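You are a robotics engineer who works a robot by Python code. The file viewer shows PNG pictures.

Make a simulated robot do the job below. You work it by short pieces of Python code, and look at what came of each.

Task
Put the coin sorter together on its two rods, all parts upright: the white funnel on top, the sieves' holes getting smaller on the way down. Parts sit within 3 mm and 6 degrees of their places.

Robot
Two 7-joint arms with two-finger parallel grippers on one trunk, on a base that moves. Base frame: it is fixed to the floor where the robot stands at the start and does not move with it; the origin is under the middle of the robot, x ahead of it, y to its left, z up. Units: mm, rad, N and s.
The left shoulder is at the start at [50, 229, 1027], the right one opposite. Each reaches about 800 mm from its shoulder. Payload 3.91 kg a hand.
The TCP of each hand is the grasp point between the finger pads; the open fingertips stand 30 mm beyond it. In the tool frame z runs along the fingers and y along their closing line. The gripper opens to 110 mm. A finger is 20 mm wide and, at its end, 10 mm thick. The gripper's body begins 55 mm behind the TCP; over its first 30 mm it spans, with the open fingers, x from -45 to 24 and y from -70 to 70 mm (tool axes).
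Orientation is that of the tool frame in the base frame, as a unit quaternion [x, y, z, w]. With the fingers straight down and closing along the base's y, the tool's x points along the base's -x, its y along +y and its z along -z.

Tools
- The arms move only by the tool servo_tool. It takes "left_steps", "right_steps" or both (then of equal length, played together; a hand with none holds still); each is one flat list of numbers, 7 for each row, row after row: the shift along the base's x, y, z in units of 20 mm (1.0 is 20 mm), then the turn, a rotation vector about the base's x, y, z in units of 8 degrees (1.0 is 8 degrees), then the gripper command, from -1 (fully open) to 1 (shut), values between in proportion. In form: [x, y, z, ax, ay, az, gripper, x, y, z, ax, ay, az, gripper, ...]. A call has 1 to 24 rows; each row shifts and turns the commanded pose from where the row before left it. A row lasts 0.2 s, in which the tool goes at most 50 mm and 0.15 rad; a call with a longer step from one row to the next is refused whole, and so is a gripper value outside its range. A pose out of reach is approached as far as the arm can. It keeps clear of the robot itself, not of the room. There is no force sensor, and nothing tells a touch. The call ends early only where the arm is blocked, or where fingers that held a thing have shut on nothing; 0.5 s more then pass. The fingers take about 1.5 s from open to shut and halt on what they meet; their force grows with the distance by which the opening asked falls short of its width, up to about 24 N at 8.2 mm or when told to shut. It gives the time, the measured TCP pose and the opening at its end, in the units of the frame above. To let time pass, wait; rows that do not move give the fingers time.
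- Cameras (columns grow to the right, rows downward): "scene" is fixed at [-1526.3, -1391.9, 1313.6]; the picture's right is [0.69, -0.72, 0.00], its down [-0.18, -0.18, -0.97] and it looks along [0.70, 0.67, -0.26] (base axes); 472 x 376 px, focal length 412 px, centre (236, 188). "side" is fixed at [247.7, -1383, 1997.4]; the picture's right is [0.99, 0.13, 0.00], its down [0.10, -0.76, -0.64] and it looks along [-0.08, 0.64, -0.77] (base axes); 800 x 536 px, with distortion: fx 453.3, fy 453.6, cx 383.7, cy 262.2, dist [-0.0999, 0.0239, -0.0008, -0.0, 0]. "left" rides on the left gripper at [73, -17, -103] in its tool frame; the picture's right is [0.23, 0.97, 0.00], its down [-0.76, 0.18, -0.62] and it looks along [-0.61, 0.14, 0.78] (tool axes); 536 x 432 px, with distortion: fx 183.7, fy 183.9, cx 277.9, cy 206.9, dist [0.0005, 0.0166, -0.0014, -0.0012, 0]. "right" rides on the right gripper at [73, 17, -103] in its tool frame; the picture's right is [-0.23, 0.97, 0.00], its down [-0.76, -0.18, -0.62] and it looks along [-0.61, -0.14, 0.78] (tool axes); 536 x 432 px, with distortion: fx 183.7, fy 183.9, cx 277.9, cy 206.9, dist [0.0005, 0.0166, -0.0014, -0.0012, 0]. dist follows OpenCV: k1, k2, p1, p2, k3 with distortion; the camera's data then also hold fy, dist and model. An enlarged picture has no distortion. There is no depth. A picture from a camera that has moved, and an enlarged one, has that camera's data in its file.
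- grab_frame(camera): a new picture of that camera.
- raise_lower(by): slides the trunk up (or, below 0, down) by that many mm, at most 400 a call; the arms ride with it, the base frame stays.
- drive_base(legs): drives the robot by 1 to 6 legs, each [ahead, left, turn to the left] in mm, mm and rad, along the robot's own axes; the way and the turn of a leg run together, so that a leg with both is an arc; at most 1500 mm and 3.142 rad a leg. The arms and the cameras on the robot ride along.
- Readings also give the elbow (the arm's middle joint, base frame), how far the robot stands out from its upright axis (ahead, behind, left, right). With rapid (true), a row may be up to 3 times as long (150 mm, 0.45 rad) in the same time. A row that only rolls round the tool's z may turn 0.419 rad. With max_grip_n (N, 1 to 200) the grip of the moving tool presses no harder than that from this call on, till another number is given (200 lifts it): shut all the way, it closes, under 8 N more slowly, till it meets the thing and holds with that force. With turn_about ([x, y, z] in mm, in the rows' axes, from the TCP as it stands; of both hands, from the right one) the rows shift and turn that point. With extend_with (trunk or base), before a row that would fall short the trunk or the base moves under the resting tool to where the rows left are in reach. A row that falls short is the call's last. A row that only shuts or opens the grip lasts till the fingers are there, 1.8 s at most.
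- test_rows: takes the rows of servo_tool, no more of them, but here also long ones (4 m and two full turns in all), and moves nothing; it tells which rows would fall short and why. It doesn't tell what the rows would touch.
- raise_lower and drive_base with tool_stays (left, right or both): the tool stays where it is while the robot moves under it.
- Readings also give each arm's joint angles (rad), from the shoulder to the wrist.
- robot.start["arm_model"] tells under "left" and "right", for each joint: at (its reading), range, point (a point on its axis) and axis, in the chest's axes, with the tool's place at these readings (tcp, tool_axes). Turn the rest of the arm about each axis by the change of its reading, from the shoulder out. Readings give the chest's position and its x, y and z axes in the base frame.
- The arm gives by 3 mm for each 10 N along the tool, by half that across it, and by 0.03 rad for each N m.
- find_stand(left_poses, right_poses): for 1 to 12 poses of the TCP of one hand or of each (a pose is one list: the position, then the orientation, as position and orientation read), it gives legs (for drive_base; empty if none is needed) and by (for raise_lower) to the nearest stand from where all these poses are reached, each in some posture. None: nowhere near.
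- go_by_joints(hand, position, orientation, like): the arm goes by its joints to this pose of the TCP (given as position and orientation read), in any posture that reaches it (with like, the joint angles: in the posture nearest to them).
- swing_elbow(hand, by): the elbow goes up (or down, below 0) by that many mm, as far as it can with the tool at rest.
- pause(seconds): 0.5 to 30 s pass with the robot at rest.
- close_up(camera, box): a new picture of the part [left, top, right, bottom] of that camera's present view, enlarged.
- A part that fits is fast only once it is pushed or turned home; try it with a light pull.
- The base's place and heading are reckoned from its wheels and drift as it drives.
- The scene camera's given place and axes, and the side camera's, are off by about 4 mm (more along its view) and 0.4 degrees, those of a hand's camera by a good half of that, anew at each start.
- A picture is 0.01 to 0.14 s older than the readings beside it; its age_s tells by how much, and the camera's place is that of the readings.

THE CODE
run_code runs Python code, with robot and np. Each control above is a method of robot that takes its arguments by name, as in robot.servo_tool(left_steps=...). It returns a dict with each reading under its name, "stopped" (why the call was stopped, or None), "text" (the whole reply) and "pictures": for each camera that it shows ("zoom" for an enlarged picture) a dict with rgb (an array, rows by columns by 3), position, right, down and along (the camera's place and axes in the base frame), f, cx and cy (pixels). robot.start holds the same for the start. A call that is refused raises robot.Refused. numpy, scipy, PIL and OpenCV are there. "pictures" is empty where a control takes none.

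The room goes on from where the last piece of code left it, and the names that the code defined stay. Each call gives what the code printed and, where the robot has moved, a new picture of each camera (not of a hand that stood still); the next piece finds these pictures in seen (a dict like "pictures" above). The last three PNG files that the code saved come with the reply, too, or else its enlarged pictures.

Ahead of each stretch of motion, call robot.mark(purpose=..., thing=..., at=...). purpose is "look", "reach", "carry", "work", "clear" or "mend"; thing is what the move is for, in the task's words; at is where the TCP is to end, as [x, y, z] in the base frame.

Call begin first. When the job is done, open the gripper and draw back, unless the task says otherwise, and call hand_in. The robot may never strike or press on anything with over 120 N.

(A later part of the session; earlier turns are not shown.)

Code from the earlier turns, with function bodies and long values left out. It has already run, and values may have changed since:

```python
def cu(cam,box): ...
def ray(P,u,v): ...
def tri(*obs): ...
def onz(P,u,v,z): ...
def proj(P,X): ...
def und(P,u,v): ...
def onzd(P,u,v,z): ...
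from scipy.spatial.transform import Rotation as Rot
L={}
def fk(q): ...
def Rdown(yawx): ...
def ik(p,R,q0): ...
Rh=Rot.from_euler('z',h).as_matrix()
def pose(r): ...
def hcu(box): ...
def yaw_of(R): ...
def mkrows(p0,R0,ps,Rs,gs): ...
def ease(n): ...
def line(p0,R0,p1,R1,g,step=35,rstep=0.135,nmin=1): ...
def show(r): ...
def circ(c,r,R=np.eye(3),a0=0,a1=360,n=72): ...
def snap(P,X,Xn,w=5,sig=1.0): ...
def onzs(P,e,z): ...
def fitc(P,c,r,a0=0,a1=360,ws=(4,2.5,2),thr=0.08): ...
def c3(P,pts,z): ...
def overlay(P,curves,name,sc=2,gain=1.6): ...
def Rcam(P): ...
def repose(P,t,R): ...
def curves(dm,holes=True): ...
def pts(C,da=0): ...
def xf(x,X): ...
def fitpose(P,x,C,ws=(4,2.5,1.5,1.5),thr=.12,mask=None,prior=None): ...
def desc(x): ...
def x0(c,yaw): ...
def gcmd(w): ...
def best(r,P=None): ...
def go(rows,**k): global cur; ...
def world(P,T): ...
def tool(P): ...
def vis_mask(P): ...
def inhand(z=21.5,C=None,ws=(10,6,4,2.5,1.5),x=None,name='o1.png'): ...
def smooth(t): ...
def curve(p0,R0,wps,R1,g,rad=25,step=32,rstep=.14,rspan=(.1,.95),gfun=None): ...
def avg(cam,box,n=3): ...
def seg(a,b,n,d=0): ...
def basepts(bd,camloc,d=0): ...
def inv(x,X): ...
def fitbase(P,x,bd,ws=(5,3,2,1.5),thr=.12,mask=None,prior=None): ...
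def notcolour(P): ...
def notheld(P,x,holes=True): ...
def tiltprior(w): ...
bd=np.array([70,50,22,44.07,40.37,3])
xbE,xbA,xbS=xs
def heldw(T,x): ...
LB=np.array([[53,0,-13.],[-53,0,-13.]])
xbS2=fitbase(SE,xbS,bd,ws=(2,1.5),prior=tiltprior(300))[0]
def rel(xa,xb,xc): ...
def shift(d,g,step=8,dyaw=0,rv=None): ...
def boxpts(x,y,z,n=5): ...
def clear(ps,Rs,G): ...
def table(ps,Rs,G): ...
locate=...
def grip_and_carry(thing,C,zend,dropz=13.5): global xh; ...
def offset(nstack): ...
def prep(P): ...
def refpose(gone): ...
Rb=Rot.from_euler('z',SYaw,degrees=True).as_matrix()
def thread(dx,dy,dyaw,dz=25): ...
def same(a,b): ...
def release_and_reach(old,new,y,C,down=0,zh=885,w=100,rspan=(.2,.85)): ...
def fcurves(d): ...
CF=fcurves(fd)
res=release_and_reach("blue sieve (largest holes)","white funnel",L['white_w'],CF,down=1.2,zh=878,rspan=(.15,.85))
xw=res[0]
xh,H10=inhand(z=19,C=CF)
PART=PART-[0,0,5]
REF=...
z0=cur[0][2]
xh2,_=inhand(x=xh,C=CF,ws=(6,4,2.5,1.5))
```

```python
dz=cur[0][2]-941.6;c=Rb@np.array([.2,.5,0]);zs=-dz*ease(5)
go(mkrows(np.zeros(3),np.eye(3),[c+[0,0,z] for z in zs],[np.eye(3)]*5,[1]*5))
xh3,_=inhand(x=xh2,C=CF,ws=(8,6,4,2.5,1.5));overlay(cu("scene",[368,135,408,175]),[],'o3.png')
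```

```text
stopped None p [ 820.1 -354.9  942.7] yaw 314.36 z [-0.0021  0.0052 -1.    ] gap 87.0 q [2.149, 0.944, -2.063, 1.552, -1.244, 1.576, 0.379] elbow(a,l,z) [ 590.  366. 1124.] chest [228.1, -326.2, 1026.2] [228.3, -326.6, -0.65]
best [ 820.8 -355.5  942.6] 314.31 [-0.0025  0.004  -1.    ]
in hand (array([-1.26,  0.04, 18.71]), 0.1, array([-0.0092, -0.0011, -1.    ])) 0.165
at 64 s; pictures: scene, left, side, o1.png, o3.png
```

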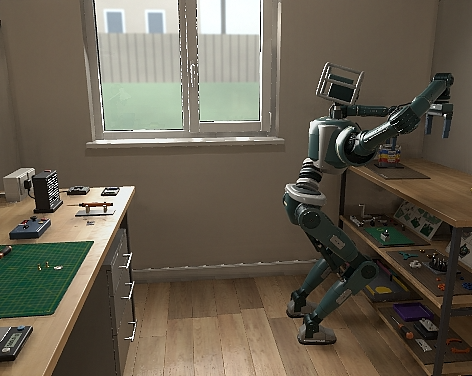

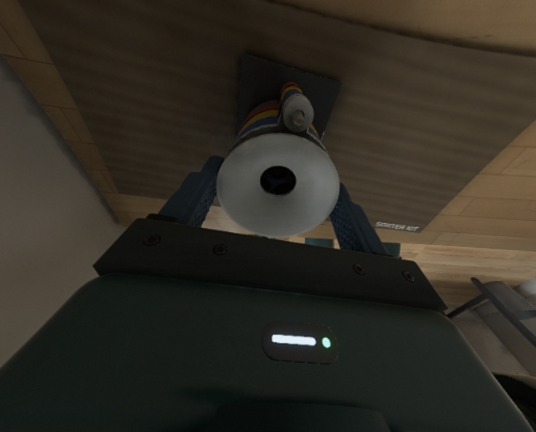

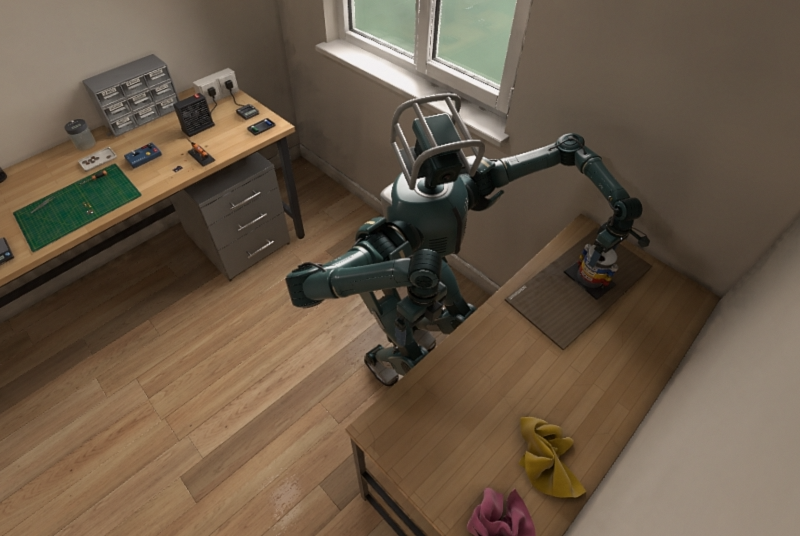

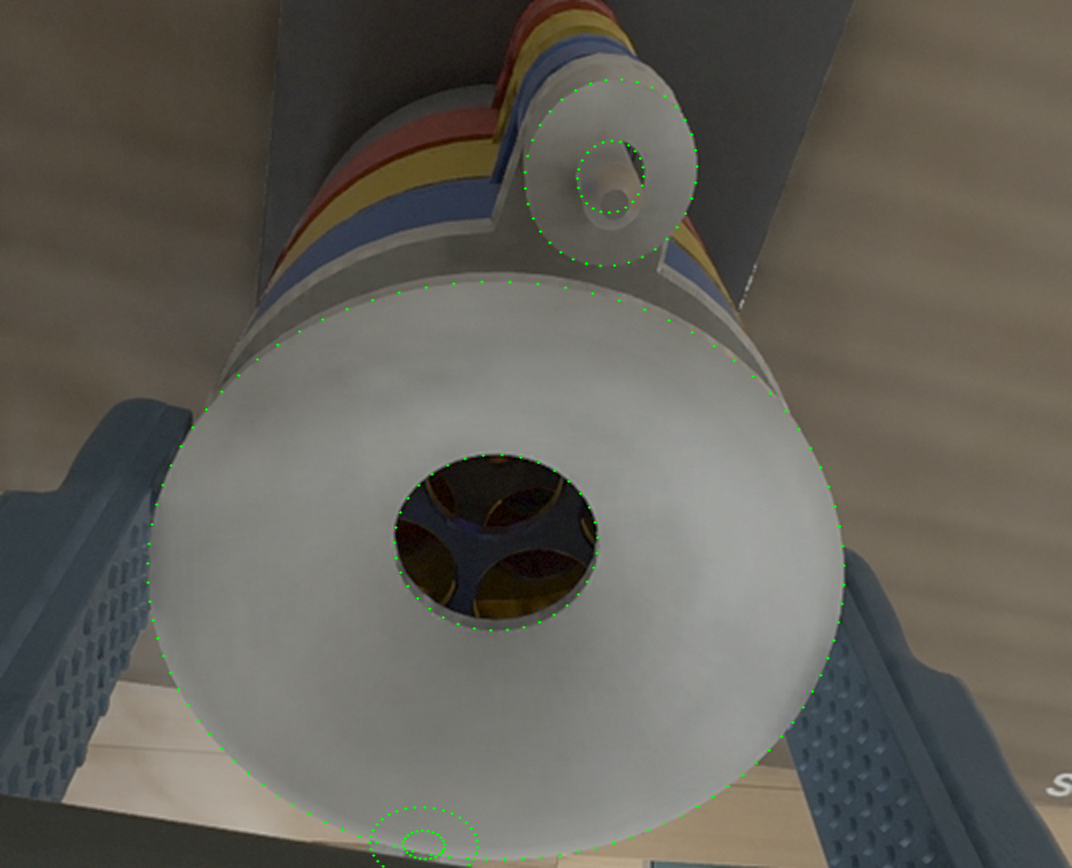

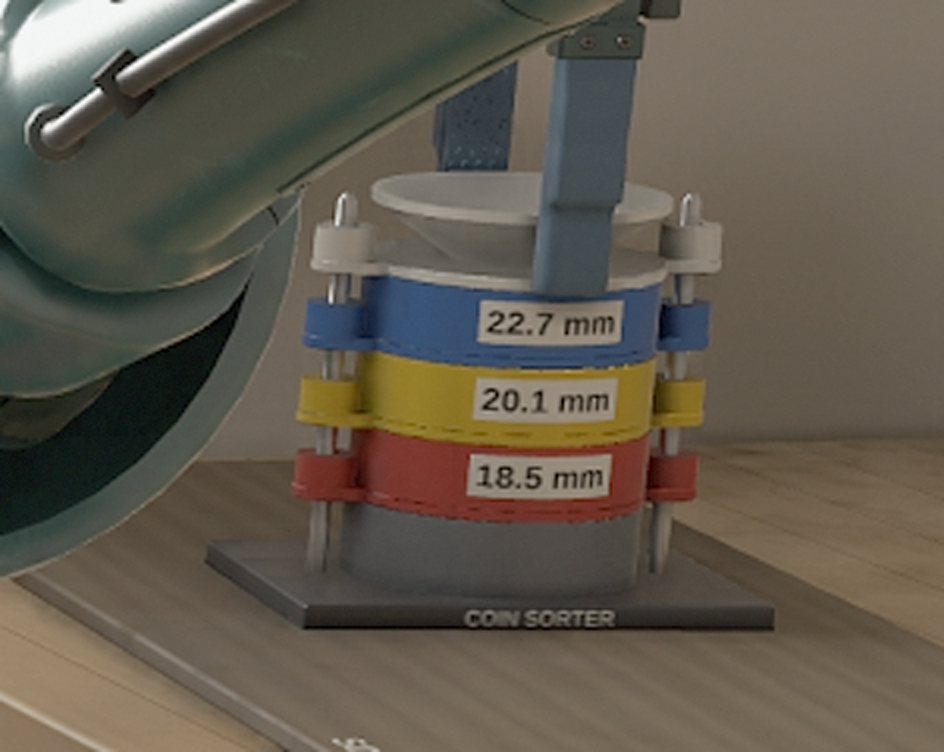

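```python
p=cur[0];end=np.r_[p[:2]+(Rh@np.array([-45,-35,0]))[:2],1060]
robot.mark(purpose="clear",thing="white funnel",at=end.round(1).tolist())
rows,ps,Rs=curve(*cur,[[p[0],p[1],1020],end],cur[1],-1,rad=35,step=28)
print(robot.test_rows(left_steps=rows)['text'])
go([0,0,0,0,0,0,-1]+rows)
overlay(cu("scene",[368,135,408,175]),[],'o3.png')
SF=avg("side",[560,225,650,305])
xs_=np.r_[xf(xbS2,np.array([0,0,bd[2]+3*23.7+13.7])),xbS2[3:]]
x,e,_=fitpose(SF,xs_,CF,ws=(6,4,2.5,1.5),prior=lambda y:(y[2:3]-xs_[2])*2);print('funnel in base',inv(xbS2,x[:3]).round(2),desc(x),desc(xbS2),e)
overlay(SF,[xf(xs_,pts(CF))],'o2.png',sc=1.4)
```

```text
every row is in reach
stopped None p [ 762.1 -354.7 1057.1] yaw 314.36 z [-0.0003  0.0045 -1.    ] gap 109.9 q [2.36, 0.906, -1.962, 1.595, -1.098, 1.813, 0.504] elbow(a,l,z) [ 571.  357. 1168.] chest [229.8, -328.1, 1027.7] [228.3, -326.6, -0.65]
best [ 762.4 -355.1 1058. ] 314.36 [-0.0012  0.0043 -1.    ]
funnel in base [  1.21  -3.11 111.44] (array([ 819.68, -377.79,  925.84]), 313.83, array([-0.0228, -0.0354,  0.9991])) (array([ 821.48, -374.74,  814.41]), 312.56, array([-0.0029, -0.0005,  1.    ])) 0.3790798276219213
at 66 s; pictures: scene, left, side, o3.png, o2.png
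```

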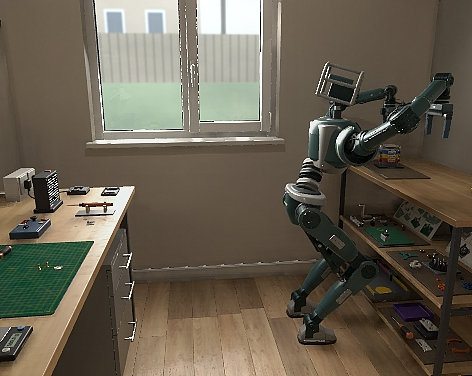

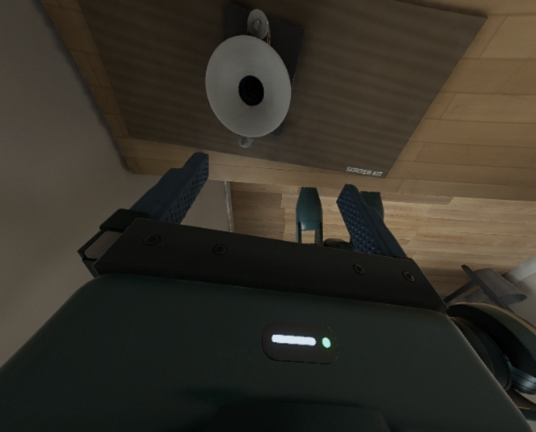

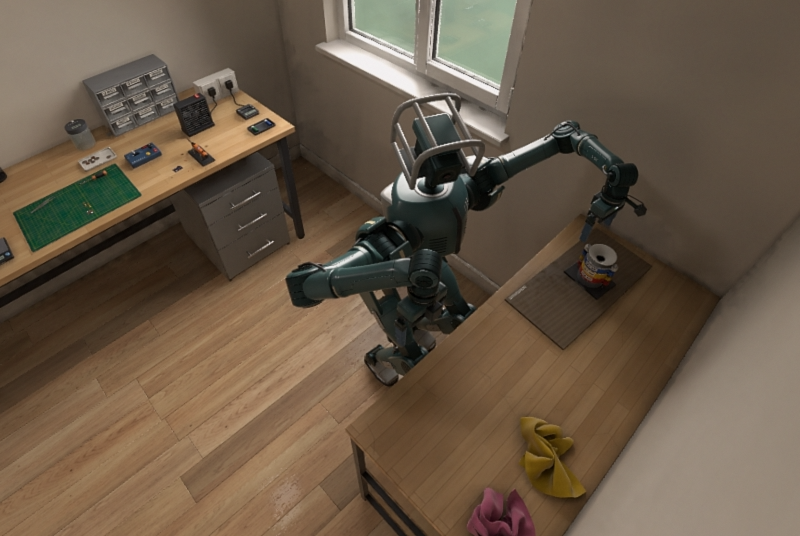

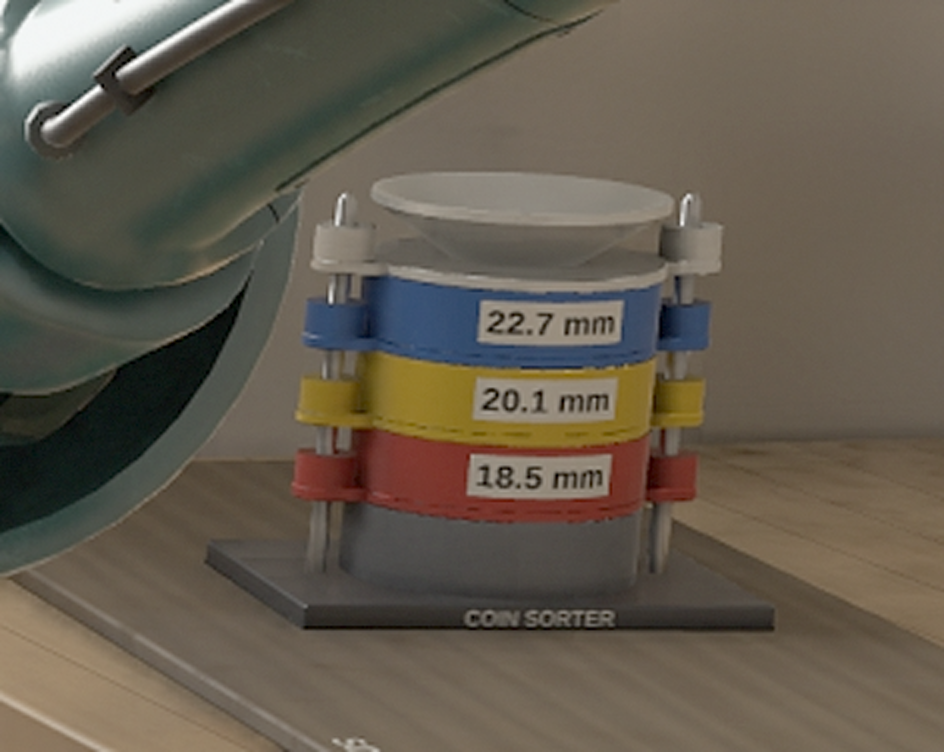

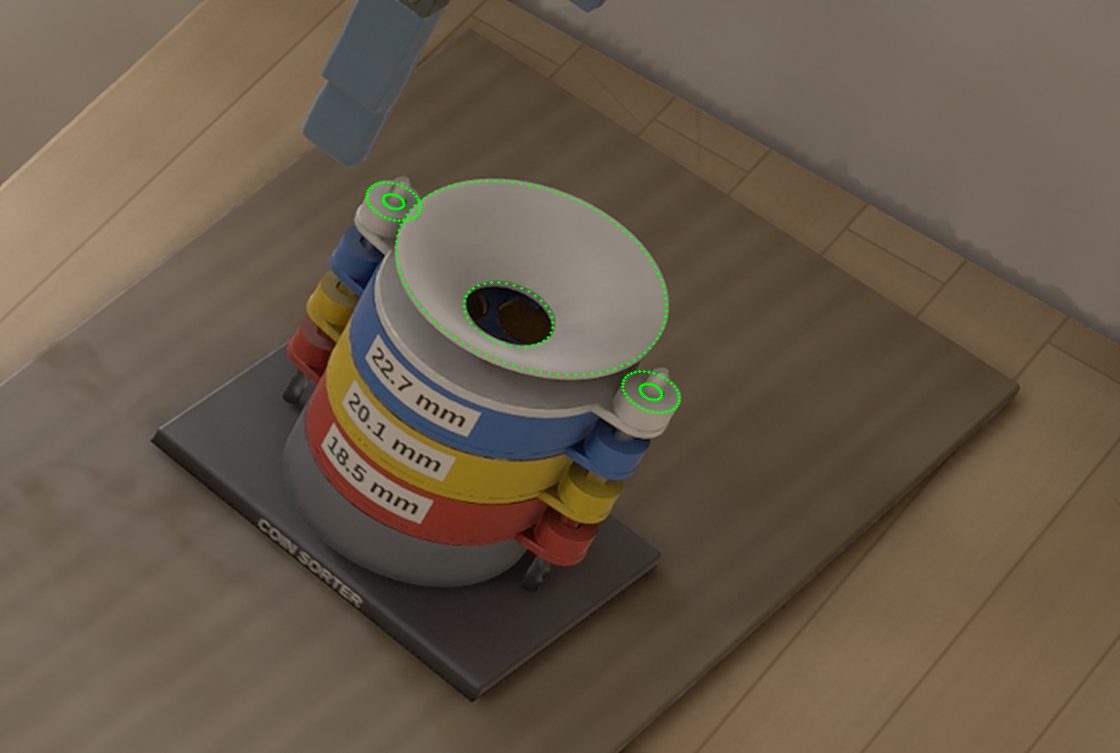

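```python
xi=np.r_[xbE[:2],923.5,xbE[3:]]
x,e=locate(xi,CF)
print('off centre',(x[:2]-xbE[:2]).round(2),'tilt deg',np.degrees(np.arccos(Rot.from_rotvec(x[3:]).as_matrix()[2,2])).round(2),'yaw',desc(x)[1]-desc(xbE)[1])
```

```text
located (array([ 819.31, -354.48,  923.85]), 314.26, array([ 0.0004, -0.0001,  1.    ])) 0.082
off centre [-0.57 -0.44] tilt deg 0.02 yaw -0.07999999999998408
at 66 s; pictures: o1.png
```

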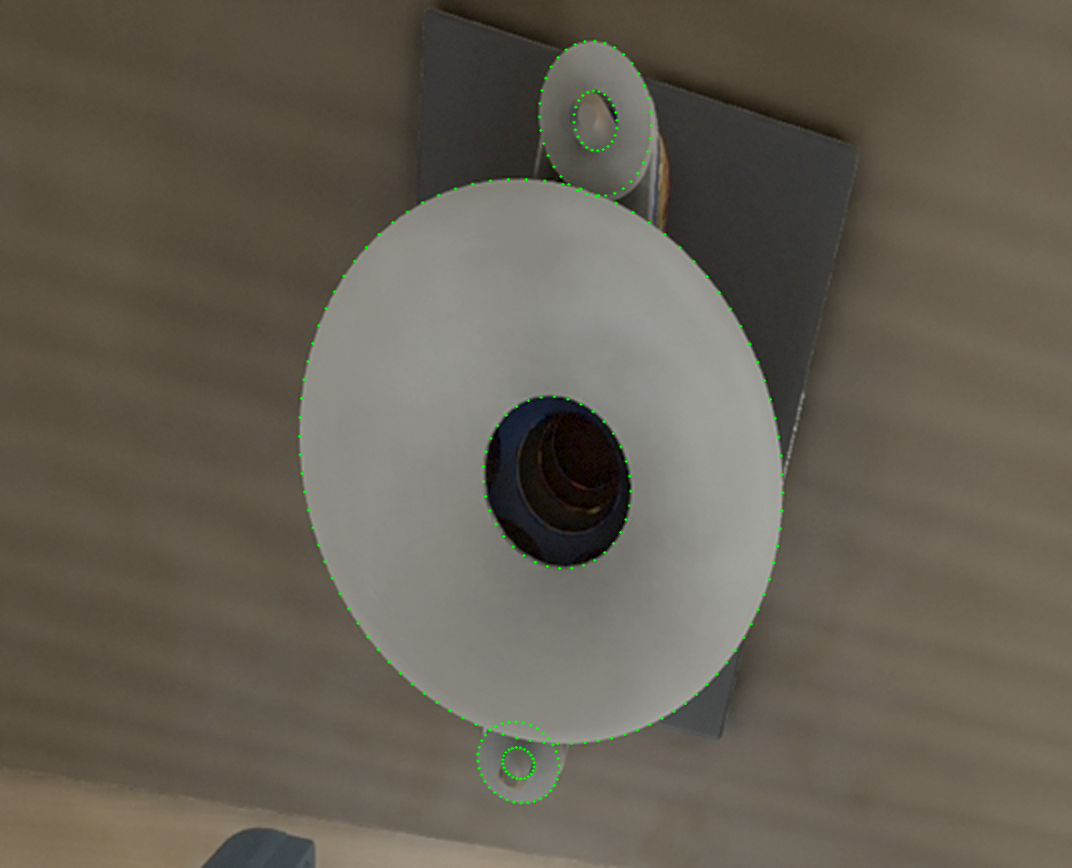

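Request:
hand_in()

```text
Handed in.
```

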